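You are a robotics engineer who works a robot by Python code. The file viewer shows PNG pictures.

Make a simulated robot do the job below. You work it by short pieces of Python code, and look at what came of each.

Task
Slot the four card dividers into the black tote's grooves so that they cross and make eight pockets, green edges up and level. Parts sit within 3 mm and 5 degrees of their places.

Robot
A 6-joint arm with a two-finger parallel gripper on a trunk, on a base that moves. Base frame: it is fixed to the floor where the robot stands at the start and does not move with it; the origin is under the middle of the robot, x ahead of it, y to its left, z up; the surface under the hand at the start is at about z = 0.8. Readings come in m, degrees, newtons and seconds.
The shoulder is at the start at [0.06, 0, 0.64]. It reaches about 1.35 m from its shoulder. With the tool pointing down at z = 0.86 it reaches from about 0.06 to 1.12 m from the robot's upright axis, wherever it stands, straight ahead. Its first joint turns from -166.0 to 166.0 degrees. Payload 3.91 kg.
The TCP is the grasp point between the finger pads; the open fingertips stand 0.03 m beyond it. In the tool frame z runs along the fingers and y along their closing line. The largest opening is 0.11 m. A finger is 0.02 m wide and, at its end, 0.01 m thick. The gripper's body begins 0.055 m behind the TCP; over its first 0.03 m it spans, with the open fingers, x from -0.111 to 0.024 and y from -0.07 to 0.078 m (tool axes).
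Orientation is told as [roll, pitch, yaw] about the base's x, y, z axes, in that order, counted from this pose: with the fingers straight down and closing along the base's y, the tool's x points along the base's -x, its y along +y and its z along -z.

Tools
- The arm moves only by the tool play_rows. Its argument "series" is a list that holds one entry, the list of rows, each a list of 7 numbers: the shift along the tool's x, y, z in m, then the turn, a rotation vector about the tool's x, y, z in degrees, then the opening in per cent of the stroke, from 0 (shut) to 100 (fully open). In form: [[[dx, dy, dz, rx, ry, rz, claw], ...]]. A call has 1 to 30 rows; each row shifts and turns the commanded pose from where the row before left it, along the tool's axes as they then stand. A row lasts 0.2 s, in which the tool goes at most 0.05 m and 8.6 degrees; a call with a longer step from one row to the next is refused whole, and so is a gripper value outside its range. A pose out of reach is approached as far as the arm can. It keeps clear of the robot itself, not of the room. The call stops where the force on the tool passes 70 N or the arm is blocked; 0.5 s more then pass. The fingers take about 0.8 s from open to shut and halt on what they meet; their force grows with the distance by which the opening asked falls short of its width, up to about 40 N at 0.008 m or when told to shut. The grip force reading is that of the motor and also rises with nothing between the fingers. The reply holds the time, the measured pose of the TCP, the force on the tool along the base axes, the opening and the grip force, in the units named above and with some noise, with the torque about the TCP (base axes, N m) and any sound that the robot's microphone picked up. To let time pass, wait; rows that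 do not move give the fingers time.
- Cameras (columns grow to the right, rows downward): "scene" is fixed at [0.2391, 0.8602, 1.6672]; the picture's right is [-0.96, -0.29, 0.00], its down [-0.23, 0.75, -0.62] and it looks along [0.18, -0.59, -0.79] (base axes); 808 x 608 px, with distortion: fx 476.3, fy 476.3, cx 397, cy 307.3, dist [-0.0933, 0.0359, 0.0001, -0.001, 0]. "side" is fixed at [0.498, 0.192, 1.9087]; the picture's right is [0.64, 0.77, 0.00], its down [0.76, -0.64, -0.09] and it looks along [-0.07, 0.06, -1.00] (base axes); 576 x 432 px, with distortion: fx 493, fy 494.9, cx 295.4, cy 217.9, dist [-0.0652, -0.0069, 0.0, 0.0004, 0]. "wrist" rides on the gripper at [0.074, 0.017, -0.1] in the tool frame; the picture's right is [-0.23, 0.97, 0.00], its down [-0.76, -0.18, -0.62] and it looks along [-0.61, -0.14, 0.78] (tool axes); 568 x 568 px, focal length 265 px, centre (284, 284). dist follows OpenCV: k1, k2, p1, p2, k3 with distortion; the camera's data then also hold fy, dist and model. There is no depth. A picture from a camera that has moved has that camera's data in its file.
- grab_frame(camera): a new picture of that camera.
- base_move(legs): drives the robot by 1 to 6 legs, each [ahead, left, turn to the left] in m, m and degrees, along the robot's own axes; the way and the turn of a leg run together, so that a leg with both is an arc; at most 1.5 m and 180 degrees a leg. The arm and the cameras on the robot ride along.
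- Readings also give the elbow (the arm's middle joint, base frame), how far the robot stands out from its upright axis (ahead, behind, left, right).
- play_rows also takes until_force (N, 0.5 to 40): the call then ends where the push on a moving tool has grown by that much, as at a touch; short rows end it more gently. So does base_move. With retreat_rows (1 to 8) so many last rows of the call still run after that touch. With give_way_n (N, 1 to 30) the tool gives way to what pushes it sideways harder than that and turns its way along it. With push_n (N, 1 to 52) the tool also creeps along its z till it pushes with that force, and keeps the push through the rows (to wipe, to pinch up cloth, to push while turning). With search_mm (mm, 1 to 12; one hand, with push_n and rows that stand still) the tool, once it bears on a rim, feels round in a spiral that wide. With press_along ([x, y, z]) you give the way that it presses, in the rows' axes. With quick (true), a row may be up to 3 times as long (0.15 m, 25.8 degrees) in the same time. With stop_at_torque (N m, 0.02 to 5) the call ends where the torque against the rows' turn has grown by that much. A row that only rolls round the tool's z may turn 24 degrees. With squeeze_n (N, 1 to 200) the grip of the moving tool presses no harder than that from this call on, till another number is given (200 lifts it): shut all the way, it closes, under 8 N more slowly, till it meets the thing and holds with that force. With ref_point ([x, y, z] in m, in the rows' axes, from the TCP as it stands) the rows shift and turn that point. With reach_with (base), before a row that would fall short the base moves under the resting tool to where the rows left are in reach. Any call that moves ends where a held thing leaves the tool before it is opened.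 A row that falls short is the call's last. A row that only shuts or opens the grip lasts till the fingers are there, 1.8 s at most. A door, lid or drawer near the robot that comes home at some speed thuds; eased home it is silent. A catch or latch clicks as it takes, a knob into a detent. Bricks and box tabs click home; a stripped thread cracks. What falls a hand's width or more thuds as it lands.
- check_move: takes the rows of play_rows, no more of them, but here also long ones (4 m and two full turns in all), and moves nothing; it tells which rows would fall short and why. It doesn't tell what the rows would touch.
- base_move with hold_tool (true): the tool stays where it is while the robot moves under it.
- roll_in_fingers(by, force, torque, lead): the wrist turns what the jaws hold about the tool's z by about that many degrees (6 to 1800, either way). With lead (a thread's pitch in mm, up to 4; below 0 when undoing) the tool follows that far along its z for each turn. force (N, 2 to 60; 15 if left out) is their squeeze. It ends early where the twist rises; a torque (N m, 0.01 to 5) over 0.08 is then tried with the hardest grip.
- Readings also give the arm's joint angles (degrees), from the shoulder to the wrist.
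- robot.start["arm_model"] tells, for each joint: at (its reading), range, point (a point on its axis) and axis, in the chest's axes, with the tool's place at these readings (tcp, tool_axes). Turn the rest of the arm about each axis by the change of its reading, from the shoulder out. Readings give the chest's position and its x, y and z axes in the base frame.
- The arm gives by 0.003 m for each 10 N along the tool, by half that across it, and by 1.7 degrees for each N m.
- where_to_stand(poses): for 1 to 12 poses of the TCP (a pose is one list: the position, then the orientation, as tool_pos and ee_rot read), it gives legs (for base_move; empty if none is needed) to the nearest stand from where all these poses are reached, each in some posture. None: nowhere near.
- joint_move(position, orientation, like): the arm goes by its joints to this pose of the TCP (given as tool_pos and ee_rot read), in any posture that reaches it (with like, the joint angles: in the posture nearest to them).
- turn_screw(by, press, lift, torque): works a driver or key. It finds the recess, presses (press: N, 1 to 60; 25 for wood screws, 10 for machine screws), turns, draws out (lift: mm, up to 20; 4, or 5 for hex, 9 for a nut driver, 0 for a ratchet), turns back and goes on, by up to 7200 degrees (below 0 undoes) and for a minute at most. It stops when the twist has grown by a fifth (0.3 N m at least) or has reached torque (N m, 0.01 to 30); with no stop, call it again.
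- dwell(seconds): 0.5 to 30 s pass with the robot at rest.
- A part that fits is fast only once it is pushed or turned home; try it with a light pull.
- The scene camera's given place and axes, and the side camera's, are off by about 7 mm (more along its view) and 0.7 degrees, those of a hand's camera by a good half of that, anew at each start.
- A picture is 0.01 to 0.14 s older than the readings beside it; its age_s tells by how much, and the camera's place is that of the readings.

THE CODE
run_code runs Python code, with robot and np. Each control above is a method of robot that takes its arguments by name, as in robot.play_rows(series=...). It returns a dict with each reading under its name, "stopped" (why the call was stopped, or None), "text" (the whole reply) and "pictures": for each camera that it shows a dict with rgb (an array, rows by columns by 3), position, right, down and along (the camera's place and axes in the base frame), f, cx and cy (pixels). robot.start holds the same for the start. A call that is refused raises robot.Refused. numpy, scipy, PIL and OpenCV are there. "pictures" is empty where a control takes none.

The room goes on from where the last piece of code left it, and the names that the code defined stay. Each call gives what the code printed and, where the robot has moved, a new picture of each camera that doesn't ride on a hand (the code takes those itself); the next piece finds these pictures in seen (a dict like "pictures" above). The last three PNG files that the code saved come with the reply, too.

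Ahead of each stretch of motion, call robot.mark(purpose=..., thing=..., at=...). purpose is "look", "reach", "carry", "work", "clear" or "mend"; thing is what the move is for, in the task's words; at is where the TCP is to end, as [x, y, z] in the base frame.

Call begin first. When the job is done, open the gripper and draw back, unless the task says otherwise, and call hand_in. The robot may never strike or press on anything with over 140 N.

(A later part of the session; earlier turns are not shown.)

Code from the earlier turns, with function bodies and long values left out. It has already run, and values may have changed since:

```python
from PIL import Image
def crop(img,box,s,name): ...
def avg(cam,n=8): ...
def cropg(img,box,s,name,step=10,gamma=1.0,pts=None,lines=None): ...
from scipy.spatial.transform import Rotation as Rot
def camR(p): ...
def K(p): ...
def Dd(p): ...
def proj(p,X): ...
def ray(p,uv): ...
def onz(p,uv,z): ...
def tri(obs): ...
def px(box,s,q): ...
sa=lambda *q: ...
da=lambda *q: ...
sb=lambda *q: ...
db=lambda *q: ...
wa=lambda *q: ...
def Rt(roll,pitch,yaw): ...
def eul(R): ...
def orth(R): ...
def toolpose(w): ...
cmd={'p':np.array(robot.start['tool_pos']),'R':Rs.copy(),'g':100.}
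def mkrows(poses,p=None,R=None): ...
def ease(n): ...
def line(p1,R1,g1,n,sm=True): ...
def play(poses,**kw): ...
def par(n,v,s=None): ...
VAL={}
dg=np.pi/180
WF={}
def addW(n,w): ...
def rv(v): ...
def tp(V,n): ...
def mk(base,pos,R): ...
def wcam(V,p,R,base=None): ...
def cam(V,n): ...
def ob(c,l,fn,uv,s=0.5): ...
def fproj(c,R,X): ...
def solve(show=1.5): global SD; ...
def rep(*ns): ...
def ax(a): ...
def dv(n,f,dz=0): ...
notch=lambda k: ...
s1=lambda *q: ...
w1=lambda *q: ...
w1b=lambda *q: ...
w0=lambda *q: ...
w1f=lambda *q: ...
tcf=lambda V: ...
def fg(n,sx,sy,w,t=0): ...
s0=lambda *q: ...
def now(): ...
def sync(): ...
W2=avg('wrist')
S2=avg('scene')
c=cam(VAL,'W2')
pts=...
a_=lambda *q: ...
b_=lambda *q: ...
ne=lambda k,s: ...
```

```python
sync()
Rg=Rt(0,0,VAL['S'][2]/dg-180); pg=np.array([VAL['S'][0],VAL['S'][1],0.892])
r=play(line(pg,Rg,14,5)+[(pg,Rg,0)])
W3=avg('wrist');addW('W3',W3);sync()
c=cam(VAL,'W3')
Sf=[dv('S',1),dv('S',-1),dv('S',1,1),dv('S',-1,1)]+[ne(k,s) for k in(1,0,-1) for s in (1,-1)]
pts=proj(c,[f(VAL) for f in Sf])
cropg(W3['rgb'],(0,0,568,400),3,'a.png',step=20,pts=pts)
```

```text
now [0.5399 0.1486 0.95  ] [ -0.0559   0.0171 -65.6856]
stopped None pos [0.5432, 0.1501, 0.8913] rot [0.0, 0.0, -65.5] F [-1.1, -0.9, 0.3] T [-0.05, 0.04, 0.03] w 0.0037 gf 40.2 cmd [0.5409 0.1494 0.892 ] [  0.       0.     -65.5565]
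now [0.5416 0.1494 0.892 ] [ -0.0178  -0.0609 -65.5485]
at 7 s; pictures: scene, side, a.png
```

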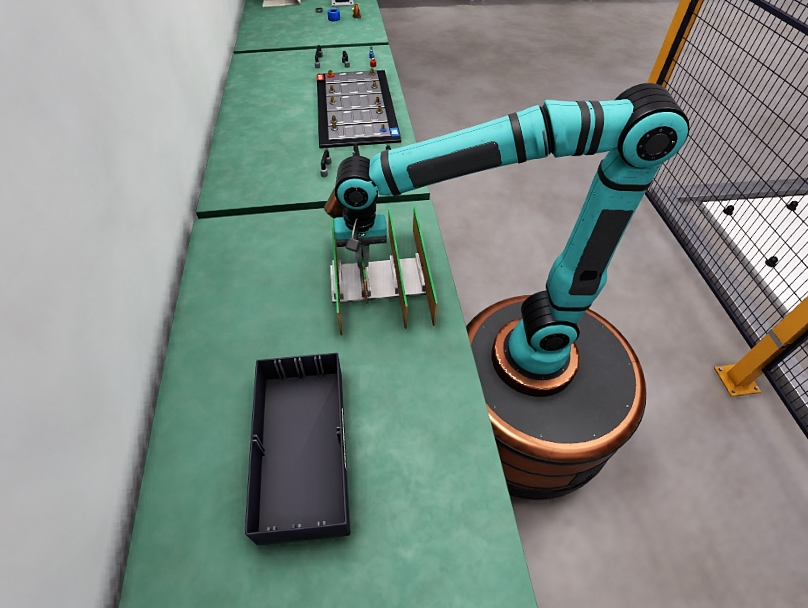

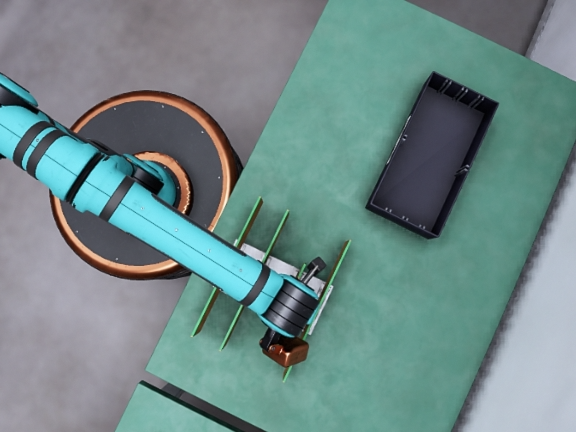

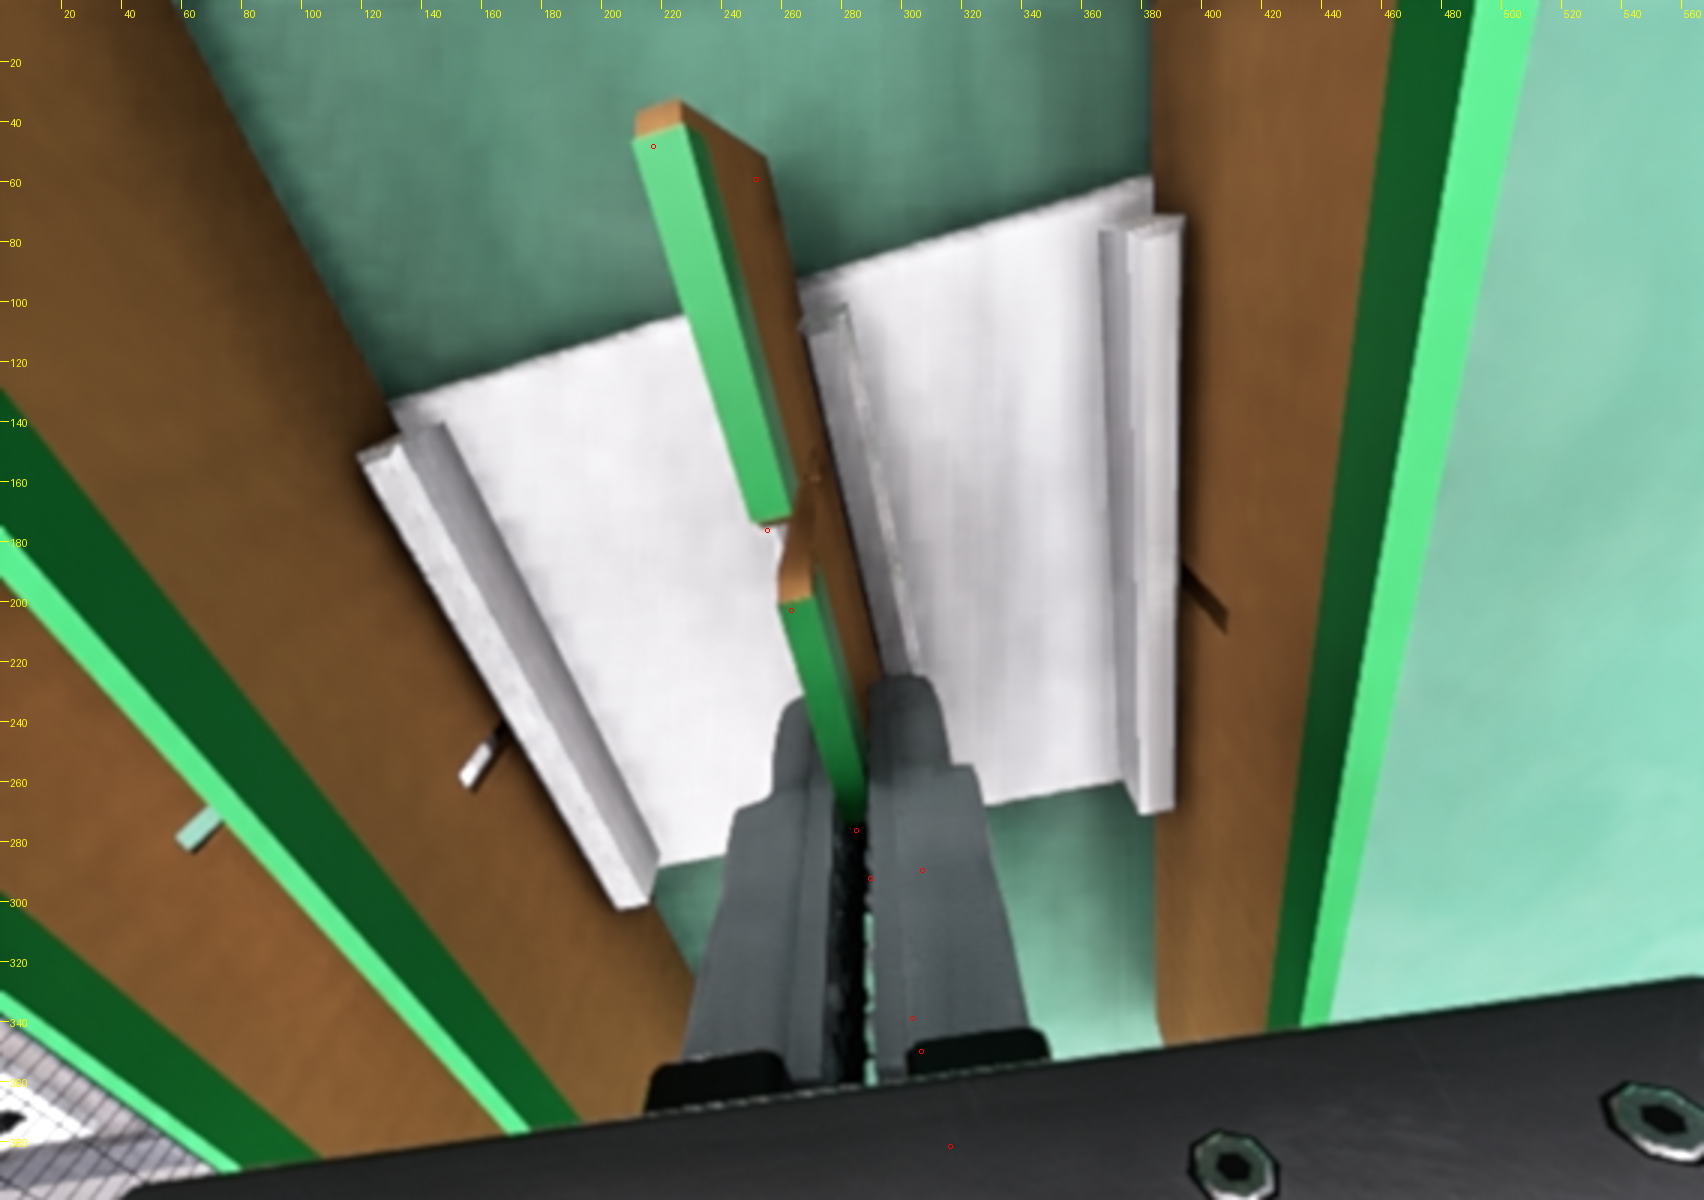

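```python
par('T',[.515,.585,114*dg]);par('zrim',.88);par('TL',.326);par('TW',.16);par('rib',[.0045,.006,.001],[.002,.003,.003]) # half spacing, inset from outer face, below rim
def tf(f):
    def fn(V):
        u,v=ax(V['T'][2]); a,b,z=f(V); return np.array([V['T'][0],V['T'][1],V['zrim'][0]+z])+u*a+v*b
    return fn
cor=lambda a,b:tf(lambda V:(a*V['TL'][0]/2,b*V['TW'][0]/2,0))
ribE=lambda a,k,s:tf(lambda V:(a*(V['TL'][0]/2-V['rib'][1]),k*V['pitch'][0]+s*V['rib'][0],-V['rib'][2]))
ribS=lambda b,s:tf(lambda V:(s*V['rib'][0],b*(V['TW'][0]/2-V['rib'][1]),-V['rib'][2]))
# v points toward the robot (204 deg)
for l,fn,a,b in [('T1',cor(-1,-1),sb(129,121),db(504,1065)),('T2',cor(-1,1),sb(617,77),db(92,864)),('T3',cor(1,1),sb(670,1104),db(471,66)),('T4',cor(1,-1),sb(63,1167),db(865,258))]:
    ob('scene',l,fn,a,.6);ob('side',l,fn,b,.6)
ks=[(-1,-1),(-1,1),(0,-1),(0,1),(1,-1),(1,1)]
for (k,s),a,b in zip(ks,[(241,128),(268,125),(361,117),(388,114),(482,105),(508,103)],[(414,1005),(391,994),(314,956),(291,944),(213,904),(189,893)]):
    ob('scene','ribN',ribE(-1,k,s),sb(*a),.5);ob('side','ribN',ribE(-1,k,s),db(*b),.4)
for (k,s),a,b in zip(ks,[(201,1133),(235,1129),(351,1117),(387,1113),(502,1102),(536,1098)],[(768,232),(745,220),(670,182),(647,170),(574,133),(551,123)]):
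    ob('scene','ribF',ribE(1,k,s),sb(*a),.5);ob('side','ribF',ribE(1,k,s),db(*b),.4)
for (bb,s),a,b in zip([(-1,-1),(-1,1),(1,-1),(1,1)],[(121,573),(118,602),(620,524),(621,554)],[(666,658),(676,636),(293,477),(304,455)]):
    ob('scene','ribS',ribS(bb,s),sb(*a),.5);ob('side','ribS',ribS(bb,s),db(*b),.4)
bot=lambda a,b:tf(lambda V:(a*V['TL'][0]/2,b*V['TW'][0]/2,V['ztab'][0]-V['zrim'][0]))
ob('scene','T3b',bot(1,1),sb(693,1169),.8);ob('scene','T4b',bot(1,-1),sb(135,1231),.8);ob('side','T2b',bot(-1,1),db(60,887),.7);ob('side','T1b',bot(-1,-1),db(440,1076),.7)
solve(); rep('he','scene','side','T','zrim','TL','TW','rib','ztab','ztop','H','pitch'); print(VAL['T'][2]/dg)
print(robot.check_move(series=[[[0,0,-0.04,0,0,0,0]]]))
```

```text
res scene L1b [-0.13 -0.89]
cost 24.328460163118912 n 197
he [-0.0013 -0.0025  0.0143  0.0049  0.0072 -0.0028] +- [0.0005 0.0007 0.0012 0.0027 0.0032 0.0026]
scene [ 0.0001 -0.0038 -0.0082 -0.0016  0.0037  0.011 ] +- [0.0037 0.0033 0.0041 0.003  0.0034 0.0031]
side [ 0.0028 -0.0007 -0.0023 -0.0062 -0.0054  0.0043] +- [0.0045 0.0042 0.0035 0.004  0.0043 0.0033]
T [0.5089 0.5858 1.9904] +- [0.0016 0.0018 0.0033]
zrim [0.8795] +- [0.0021]
TL [0.3268] +- [0.0015]
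TW [0.16] +- [0.0009]
rib [0.0046 0.0058 0.0018] +- [0.0002 0.0003 0.001 ]
ztab [0.8028] +- [0.0028]
ztop [0.8948] +- [0.0015]
H [0.0836] +- [0.0014]
pitch [0.0398] +- [0.0002]
114.03908441154664
{'stopped': None, 'text': 'every row is in reach', 'every row is in reach': '', 'pictures': {}}
at 7 s; pictures: scene, side
```

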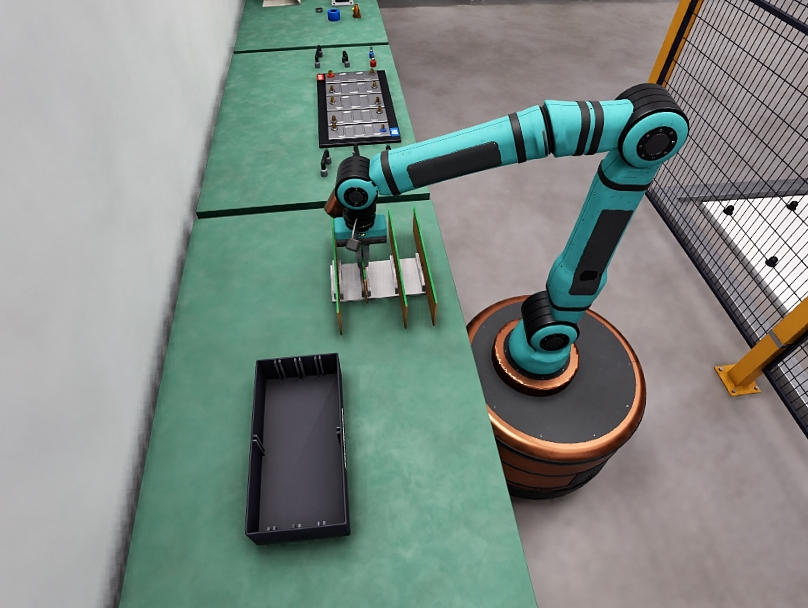

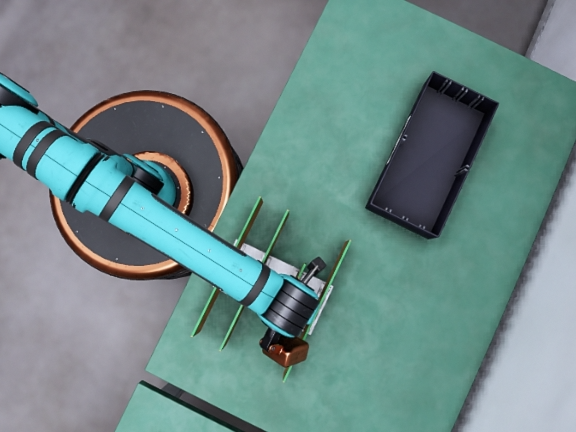

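```python
def E(t,a,b): 
    s=np.clip((t-a)/(b-a),0,1); return (1-np.cos(np.pi*s))/2
def blend(n,moves,R1=None,rt=None,g1=None,gt=None):
    p0,Ra,g0=cmd['p'],cmd['R'],cmd['g']; out=[]
    w=Rot.from_matrix(Ra.T@R1).as_rotvec() if R1 is not None else np.zeros(3)
    for t in range(1,n+1):
        p=p0+sum(np.array(d,float)*E(t,a,b) for d,a,b in moves)
        out.append((p,Ra@rv(w*E(t,*(rt or (0,n)))),g0 if g1 is None else g0+(g1-g0)*E(t,*(gt or (0,n)))))
    rows=np.array(mkrows(out)); print('max step',np.linalg.norm(rows[:,:3],axis=1).max(),np.linalg.norm(rows[:,3:6],axis=1).max())
    return out
sync()
T=VAL['T']; uT,vT=ax(T[2])
tgt=np.array([T[0],T[1],1.02])-uT*0.025
d=tgt-cmd['p']
path=blend(25,[([0,0,0.145],0,9),([d[0],d[1],0],5,25),([0,0,d[2]-0.145],17,25)],Rt(0,0,T[2]/dg-90),(6,25))
print(robot.check_move(series=[mkrows(path)])['text'])
robot.mark(purpose='carry',thing='short card divider',at=[T[0],T[1],0.887])
r=play(path)
W4=avg('wrist');S4=avg('scene');D4=avg('side');addW('W4',W4);sync()
Tf=[cor(a,b) for a in(1,-1) for b in(1,-1)]+[ribE(a,k,s) for a in(1,-1) for k,s in ks]+[ribS(b,s) for b in(1,-1) for s in(1,-1)]
pts=proj(cam(VAL,'W4'),[f(VAL) for f in Tf])
cropg(W4['rgb'],(0,0,568,400),3,'a.png',step=20,pts=pts,gamma=.7)
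```

```text
now [0.5416 0.1494 0.892 ] [ -0.0178  -0.0609 -65.5485]
max step 0.03239778774773127 7.398087173528811
every row is in reach
stopped None pos [0.518, 0.5651, 1.0211] rot [0.3, 0.2, 23.8] F [0.4, -0.2, -0.2] T [-0.03, 0.02, 0.0] w 0.0031 gf 39.9 cmd [0.5191 0.563  1.02  ] [-0.     -0.     24.0391]
now [0.5177 0.5628 1.0224] [ 0.1809  0.0516 23.898 ]
at 13 s; pictures: scene, side, a.png
```

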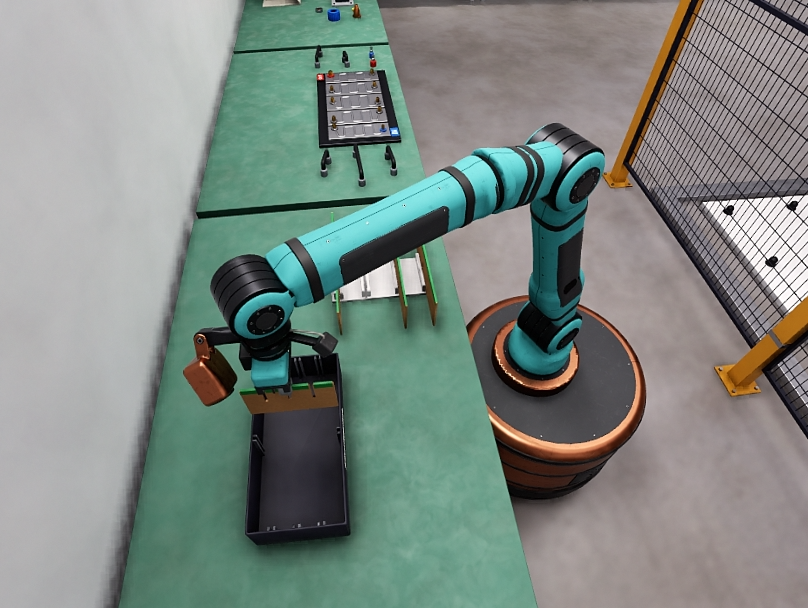

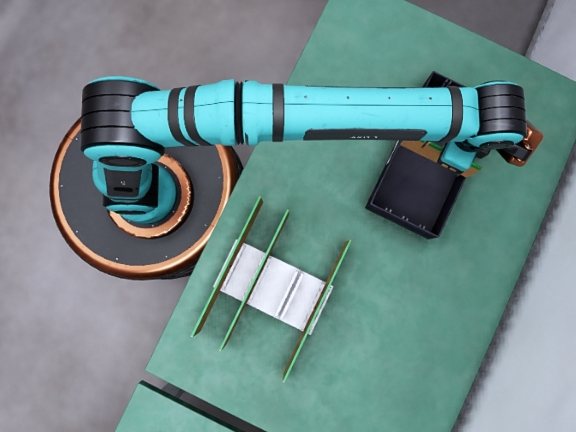

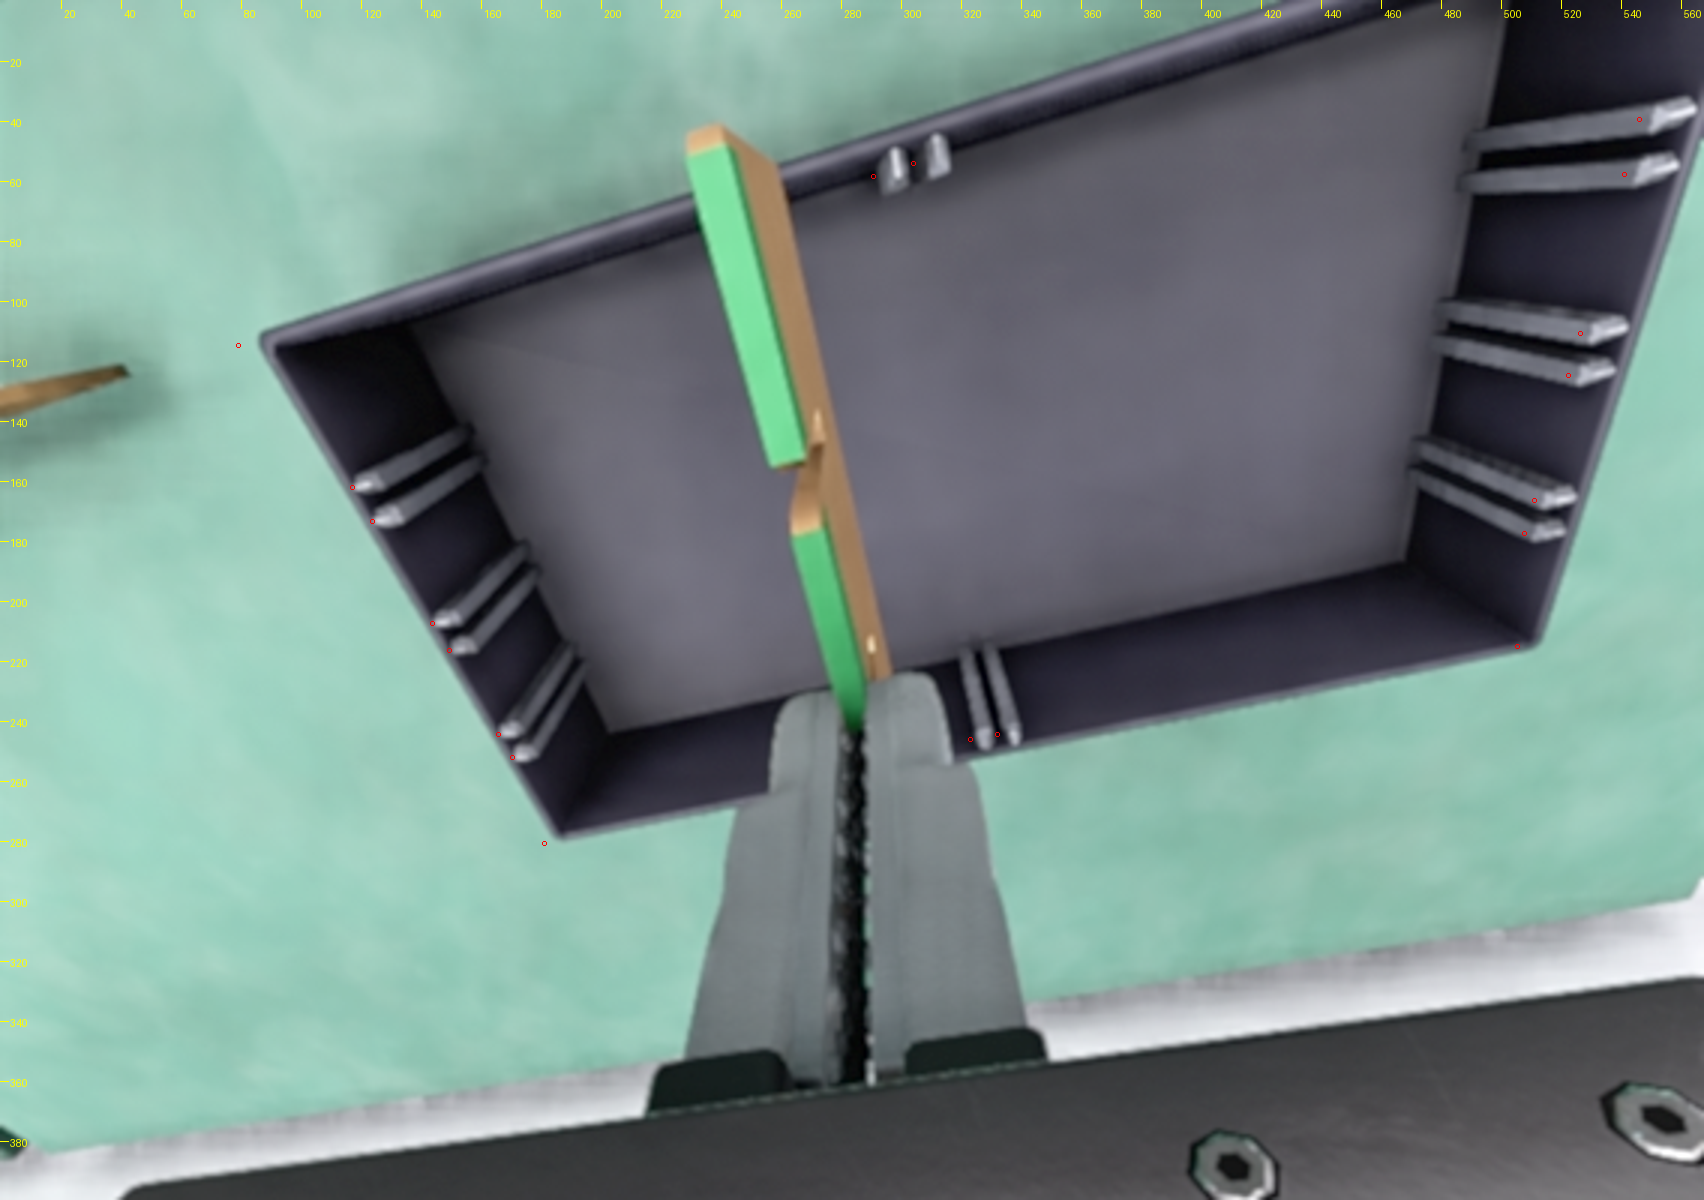

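```python
cropg(S4['rgb'],(225,345,365,465),8,'a.png',gamma=.7)
cropg(D4['rgb'],(380,115,500,205),9,'b.png',gamma=.7)
cropg(W4['rgb'],(215,25,355,265),6,'c.png',gamma=.7)
```

```text
at 13 s; pictures: a.png, b.png, c.png
```

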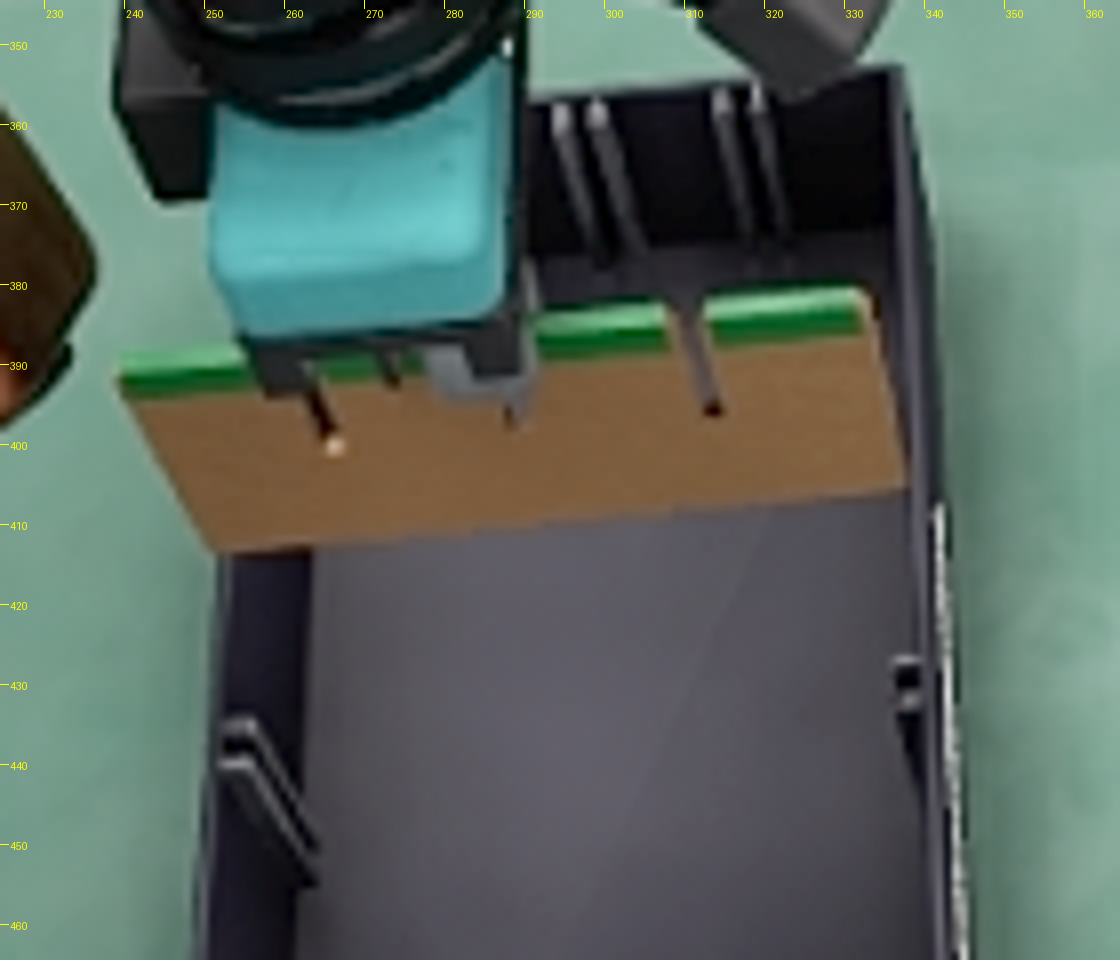

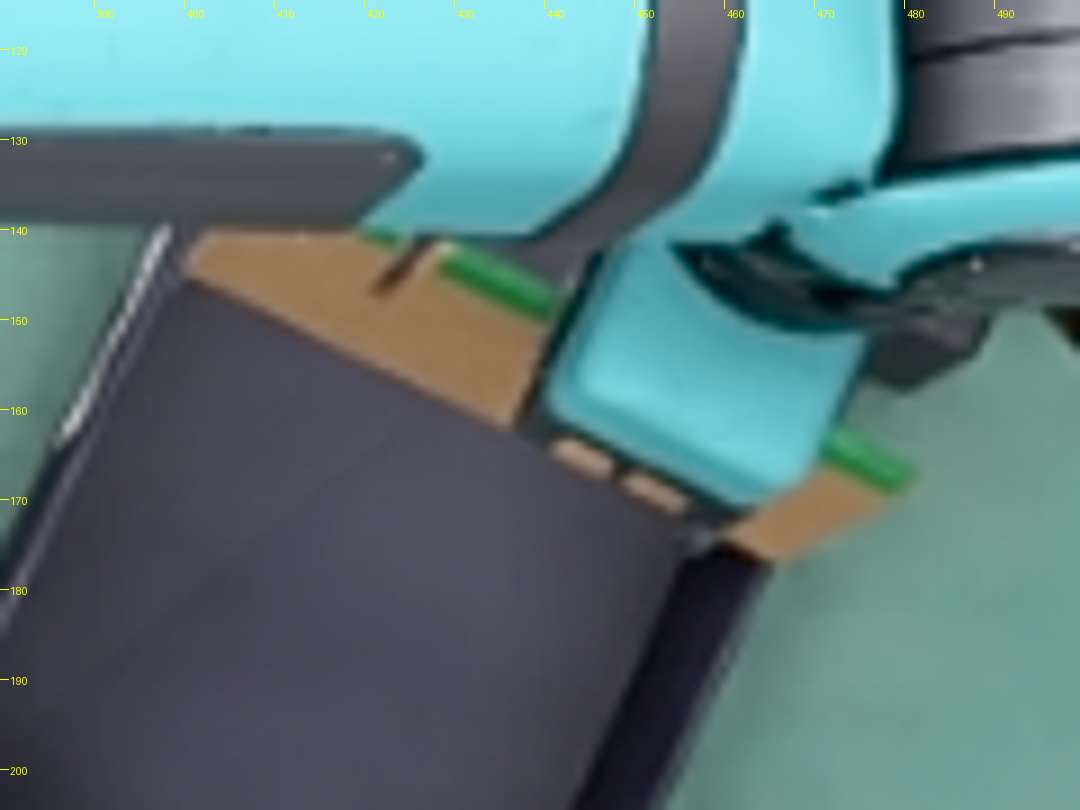

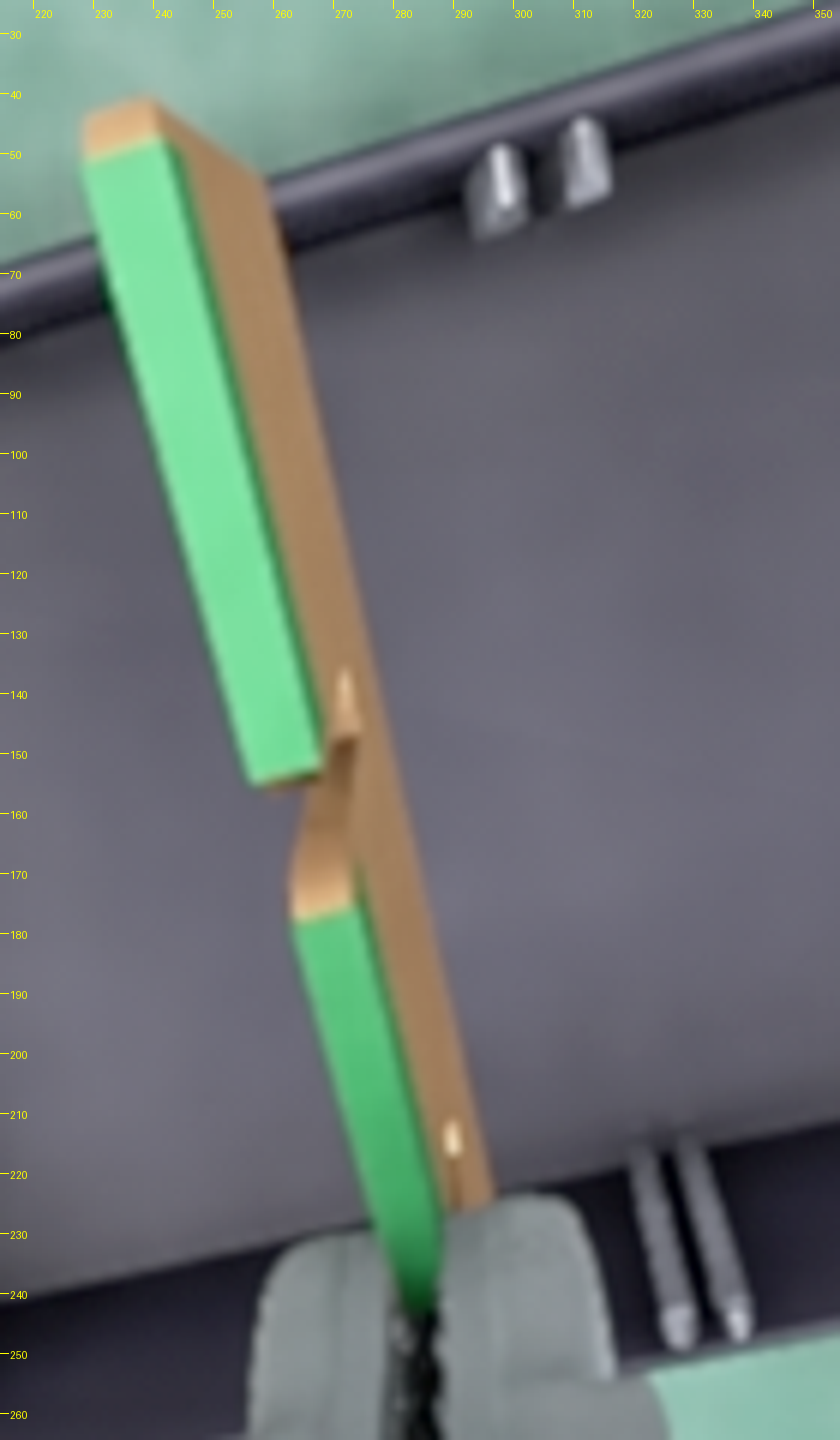

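```python
cropg(W4['rgb'],(75,95,225,290),7,'a.png',gamma=.7)
cropg(W4['rgb'],(450,15,568,230),7,'b.png',gamma=.7)
cropg(D4['rgb'],(180,185,365,395),6,'c.png')
```

```text
at 13 s; pictures: a.png, b.png, c.png
```

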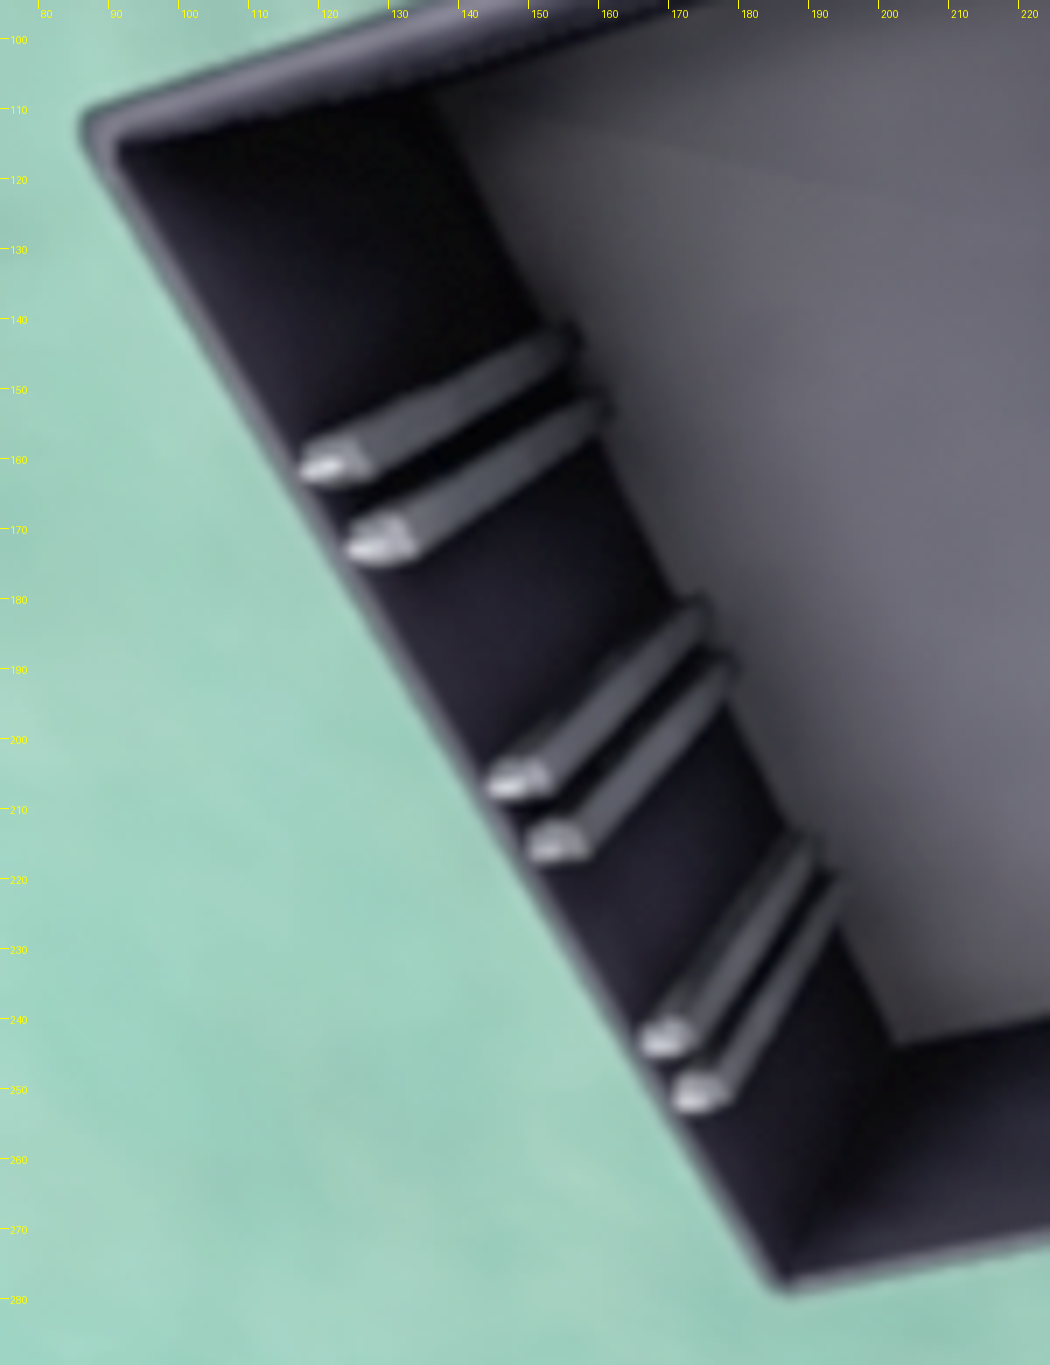

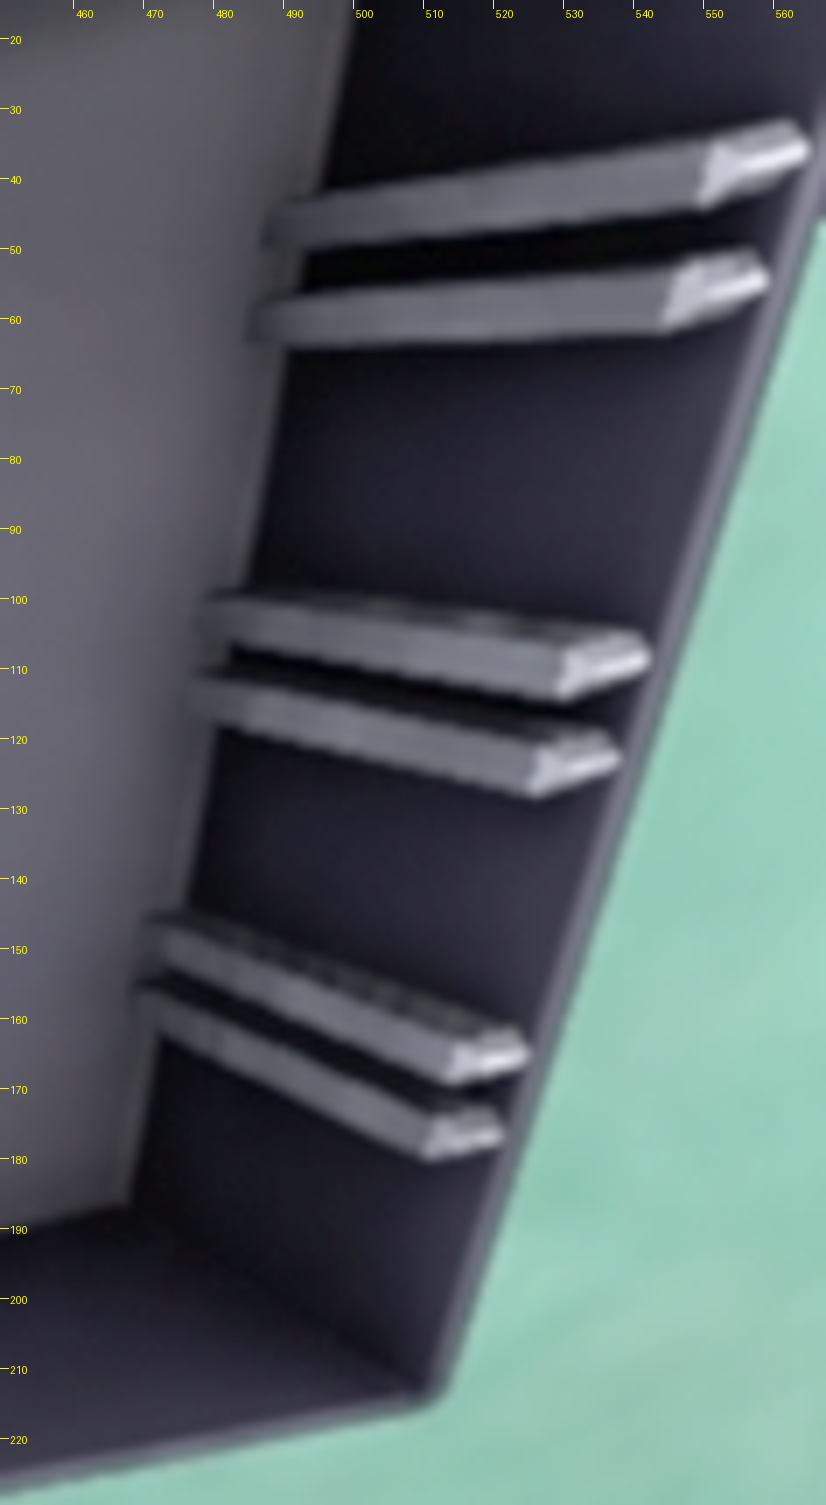

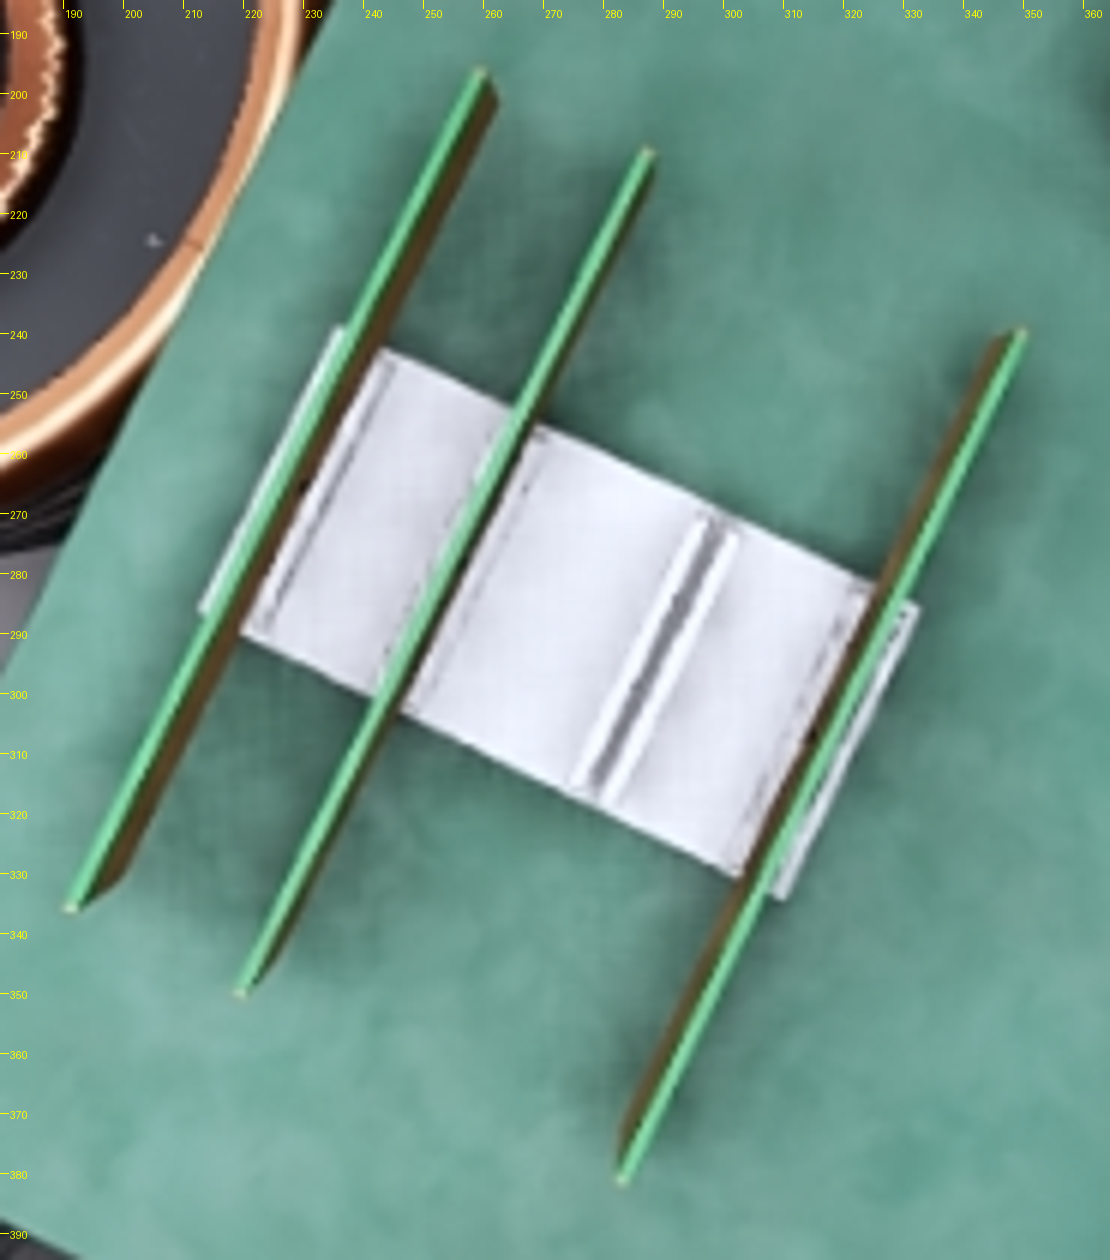

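```python
par('ch',.002,.001); par('th',.004,.0004)
def held(wn,hn,f):
    def fn(V):
        p,R=tp(V,wn); h=V[hn]; return p+R@(h[:3]+rv(h[3:])@np.array(f(V),float))
    return fn
def hpar(n,x=0,z=0): par(n,[x,0,z,0,0,0],[.02,.001,.03,1*dg,5*dg,1*dg])
hpar('h4',0,.012);hpar('h3',0,-.003)
sEnd=lambda s:lambda V:(s*V['Ls'][0]/2,0,0)
sNe=lambda k,s:lambda V:(k*V['pitch'][0]+s*V['gap'][0]/2,0,0)
sBot=lambda s,y:lambda V:(s*(V['Ls'][0]/2+V['ch'][0]),y*V['th'][0]/2,V['H'][0])
c_=lambda *q:px((215,25),6,q); a_=lambda *q:px((225,345),8,q); b_=lambda *q:px((380,115),9,q)
for f,uv in [(sEnd(1),c_(123,151)),(sNe(1,1),c_(286,776)),(sNe(1,-1),c_(324,914)),(sBot(1,1),c_(266,177))]: ob('W4','card',held('W4','h4',f),uv,.5)
ob('W4','card0',held('W4','h4',sNe(0,1)),c_(418,1313),1)
for f,uv in [(sEnd(1),w1f(658,132)),(sNe(1,1),w1f(771,519)),(sNe(1,-1),w1f(795,599)),(sBot(1,1),w1f(768,157))]: ob('W3','card',held('W3','h3',f),uv,.7)
for f,uv in [(sEnd(1),a_(857,295)),(sEnd(-1),a_(117,362)),(sNe(1,1),a_(703,309)),(sNe(1,-1),a_(666,312)),(sBot(1,1),a_(910,488)),(sBot(-1,1),a_(212,555))]: ob('scene','card',held('W4','h4',f),uv,.5)
for f,uv in [(sEnd(-1),b_(915,468)),(sBot(1,-1),b_(180,272)),(sBot(-1,-1),b_(777,566))]: ob('side','card',held('W4','h4',f),uv,.5)
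# tote in W4
l_=lambda *q:px((75,95),7,q); r_=lambda *q:px((450,15),7,q)
for (k,s),a,b in zip(ks,[(693,1095),(661,1040),(551,848),(508,785),(372,545),(323,466)],[(472,1137),(495,1060),(582,766),(610,665),(725,288),(765,159)]):
    ob('W4','ribN',ribE(-1,k,s),l_(*a),.7);ob('W4','ribF',ribE(1,k,s),r_(*b),.8)
for (bb,s),a in zip([(-1,-1),(-1,1),(1,-1),(1,1)],[(682,1330),(738,1322),(503,177),(587,150)]): ob('W4','ribS',ribS(bb,s),c_(*a),.7)
ob('W4','T2',cor(-1,1),l_(76,122),1);ob('W4','T1',cor(-1,-1),l_(777,1300),.7);ob('W4','T4',cor(1,-1),r_(446,1408),.7)
par('wall',.0025,.001);par('floor',.003,.001)
inb=lambda a,b:tf(lambda V:(a*(V['TL'][0]/2-V['wall'][0]),b*(V['TW'][0]/2-V['wall'][0]),V['ztab'][0]+V['floor'][0]-V['zrim'][0]))
ob('W4','i1',inb(-1,-1),l_(897,1047),.7);ob('W4','i4',inb(1,-1),r_(130,1203),.7);ob('scene','i1',inb(-1,-1),sb(186,238),.6);ob('side','i4',inb(1,-1),db(779,318),.6)
ob('W4','L3a_bot',dv('L3',lambda V:V['Ll'][0]/2+V['ch'][0],1),w1f(129,370),1.5)
for n in WF: par('e'+n,np.zeros(6),[.0008]*3+[.08*dg]*3)
solve(); rep('he','scene','side','T','zrim','TL','TW','rib','wall','floor','ztab','ztop','H','pitch','Ls','Ll','ch','h3','h4',*['e'+n for n in WF]); print(VAL['T'][2]/dg)
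```

```text
res scene L1b [-0.14 -0.82]
  res side Sa [-0.26  0.85]
  res W4 card0 [ 1.56 -0.16]
  res side card [-0.06  1.03]
cost 42.16284101257837 n 281
he [-0.0011 -0.0026  0.0145  0.0051  0.0081  0.0004] +- [0.0004 0.0007 0.0012 0.0023 0.0022 0.0018]
scene [ 0.0026 -0.0023 -0.0171 -0.0012  0.0049  0.0116] +- [0.0026 0.0024 0.0024 0.0022 0.0025 0.0021]
side [ 0.0027  0.0019 -0.0097 -0.0103 -0.0054  0.0054] +- [0.0039 0.0038 0.0023 0.0036 0.0037 0.0019]
T [0.5076 0.5899 1.991 ] +- [0.0009 0.0009 0.0019]
zrim [0.8786] +- [0.0017]
TL [0.3292] +- [0.001]
TW [0.1614] +- [0.0007]
rib [0.0046 0.0055 0.0014] +- [0.0001 0.0003 0.0007]
wall [0.0025] +- [0.0007]
floor [0.0032] +- [0.001]
ztab [0.8022] +- [0.0022]
ztop [0.8939] +- [0.0014]
H [0.0847] +- [0.0009]
pitch [0.04] +- [0.0001]
Ls [0.15] +- [0.0005]
Ll [0.3196] +- [0.0009]
ch [0.0018] +- [0.0003]
h3 [ 0.0008  0.     -0.0015  0.0027 -0.0008 -0.0037] +- [0.0005 0.0004 0.0014 0.0052 0.0056 0.0062]
h4 [ 0.0008 -0.0002  0.0225  0.0102  0.0023  0.0025] +- [0.0005 0.0003 0.0014 0.0042 0.0044 0.0039]
eW0 [ 0.0001 -0.0002  0.001   0.0003 -0.0002 -0.0004] +- [0.0007 0.0007 0.0008 0.0013 0.0013 0.0013]
eW1 [-0.0002  0.0002 -0.0004  0.0002  0.0002 -0.    ] +- [0.0005 0.0005 0.0006 0.0013 0.0014 0.0013]
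eW2 [-0.0002  0.0005 -0.      0.      0.     -0.0001] +- [0.0005 0.0005 0.0006 0.0014 0.0014 0.0013]
eW3 [ 0.  0. -0. -0. -0. -0.] +- [0.0008 0.0008 0.0008 0.0014 0.0014 0.0014]
eW4 [ 0.0004 -0.0005 -0.0005 -0.0006 -0.0005  0.0007] +- [0.0007 0.0008 0.0007 0.0014 0.0013 0.0013]
114.07795626831248
at 13 s; pictures: none, as the robot has not moved
```

```python
print(r['text']); print(r['pictures'].keys())
w=robot.grab_frame(camera='wrist')['pictures']['wrist']
ims=[r['pictures']['wrist']['rgb']] if 'wrist' in r['pictures'] else []
ims+=[W4['rgb'],w['rgb']]
if 'wrist' in r['pictures']: print(toolpose(r['pictures']['wrist']),r['pictures']['wrist']['age_s'])
print(toolpose(w))
Image.fromarray(np.hstack([i[25:365,215:345] for i in ims+[W3['rgb']]])).resize((130*4*(len(ims)+1),340*4),Image.BICUBIC).save('a.png')
```

```text
t: 13.2
tool_pos: [0.518, 0.5651, 1.0211]
ee_rot: [0.3, 0.2, 23.8]
force: [0.4, -0.2, -0.2]
torque: [-0.03, 0.02, 0.0]
width: 0.0031
grasp_force: 39.9
joint angles: [-50.9, 12.5, 0.0, 80.1, 0.2, 87.2, 27.0]
elbow: [0.1675, 0.1358, 1.2065]
joints allow a turn about the tool's z of: [140.0, -190.0]
robot x, y, heading: [0.0012, 0.0028, 0.2]
stands out: [0.627, 0.305, 0.676, 0.305]
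chest position: [0.0612, 0.0019, 0.6391]
chest axes: [[1.0, 0.0, -0.0029], [0.0, 1.0, -0.0025], [0.0029, 0.0025, 1.0]]
dict_keys([])
(array([0.5177, 0.5628, 1.0224]), array([[-0.9143, -0.4051, -0.0021],
       [-0.4051,  0.9143,  0.0025],
       [ 0.0009,  0.0032, -1.    ]]))
at 13 s; pictures: a.png
```

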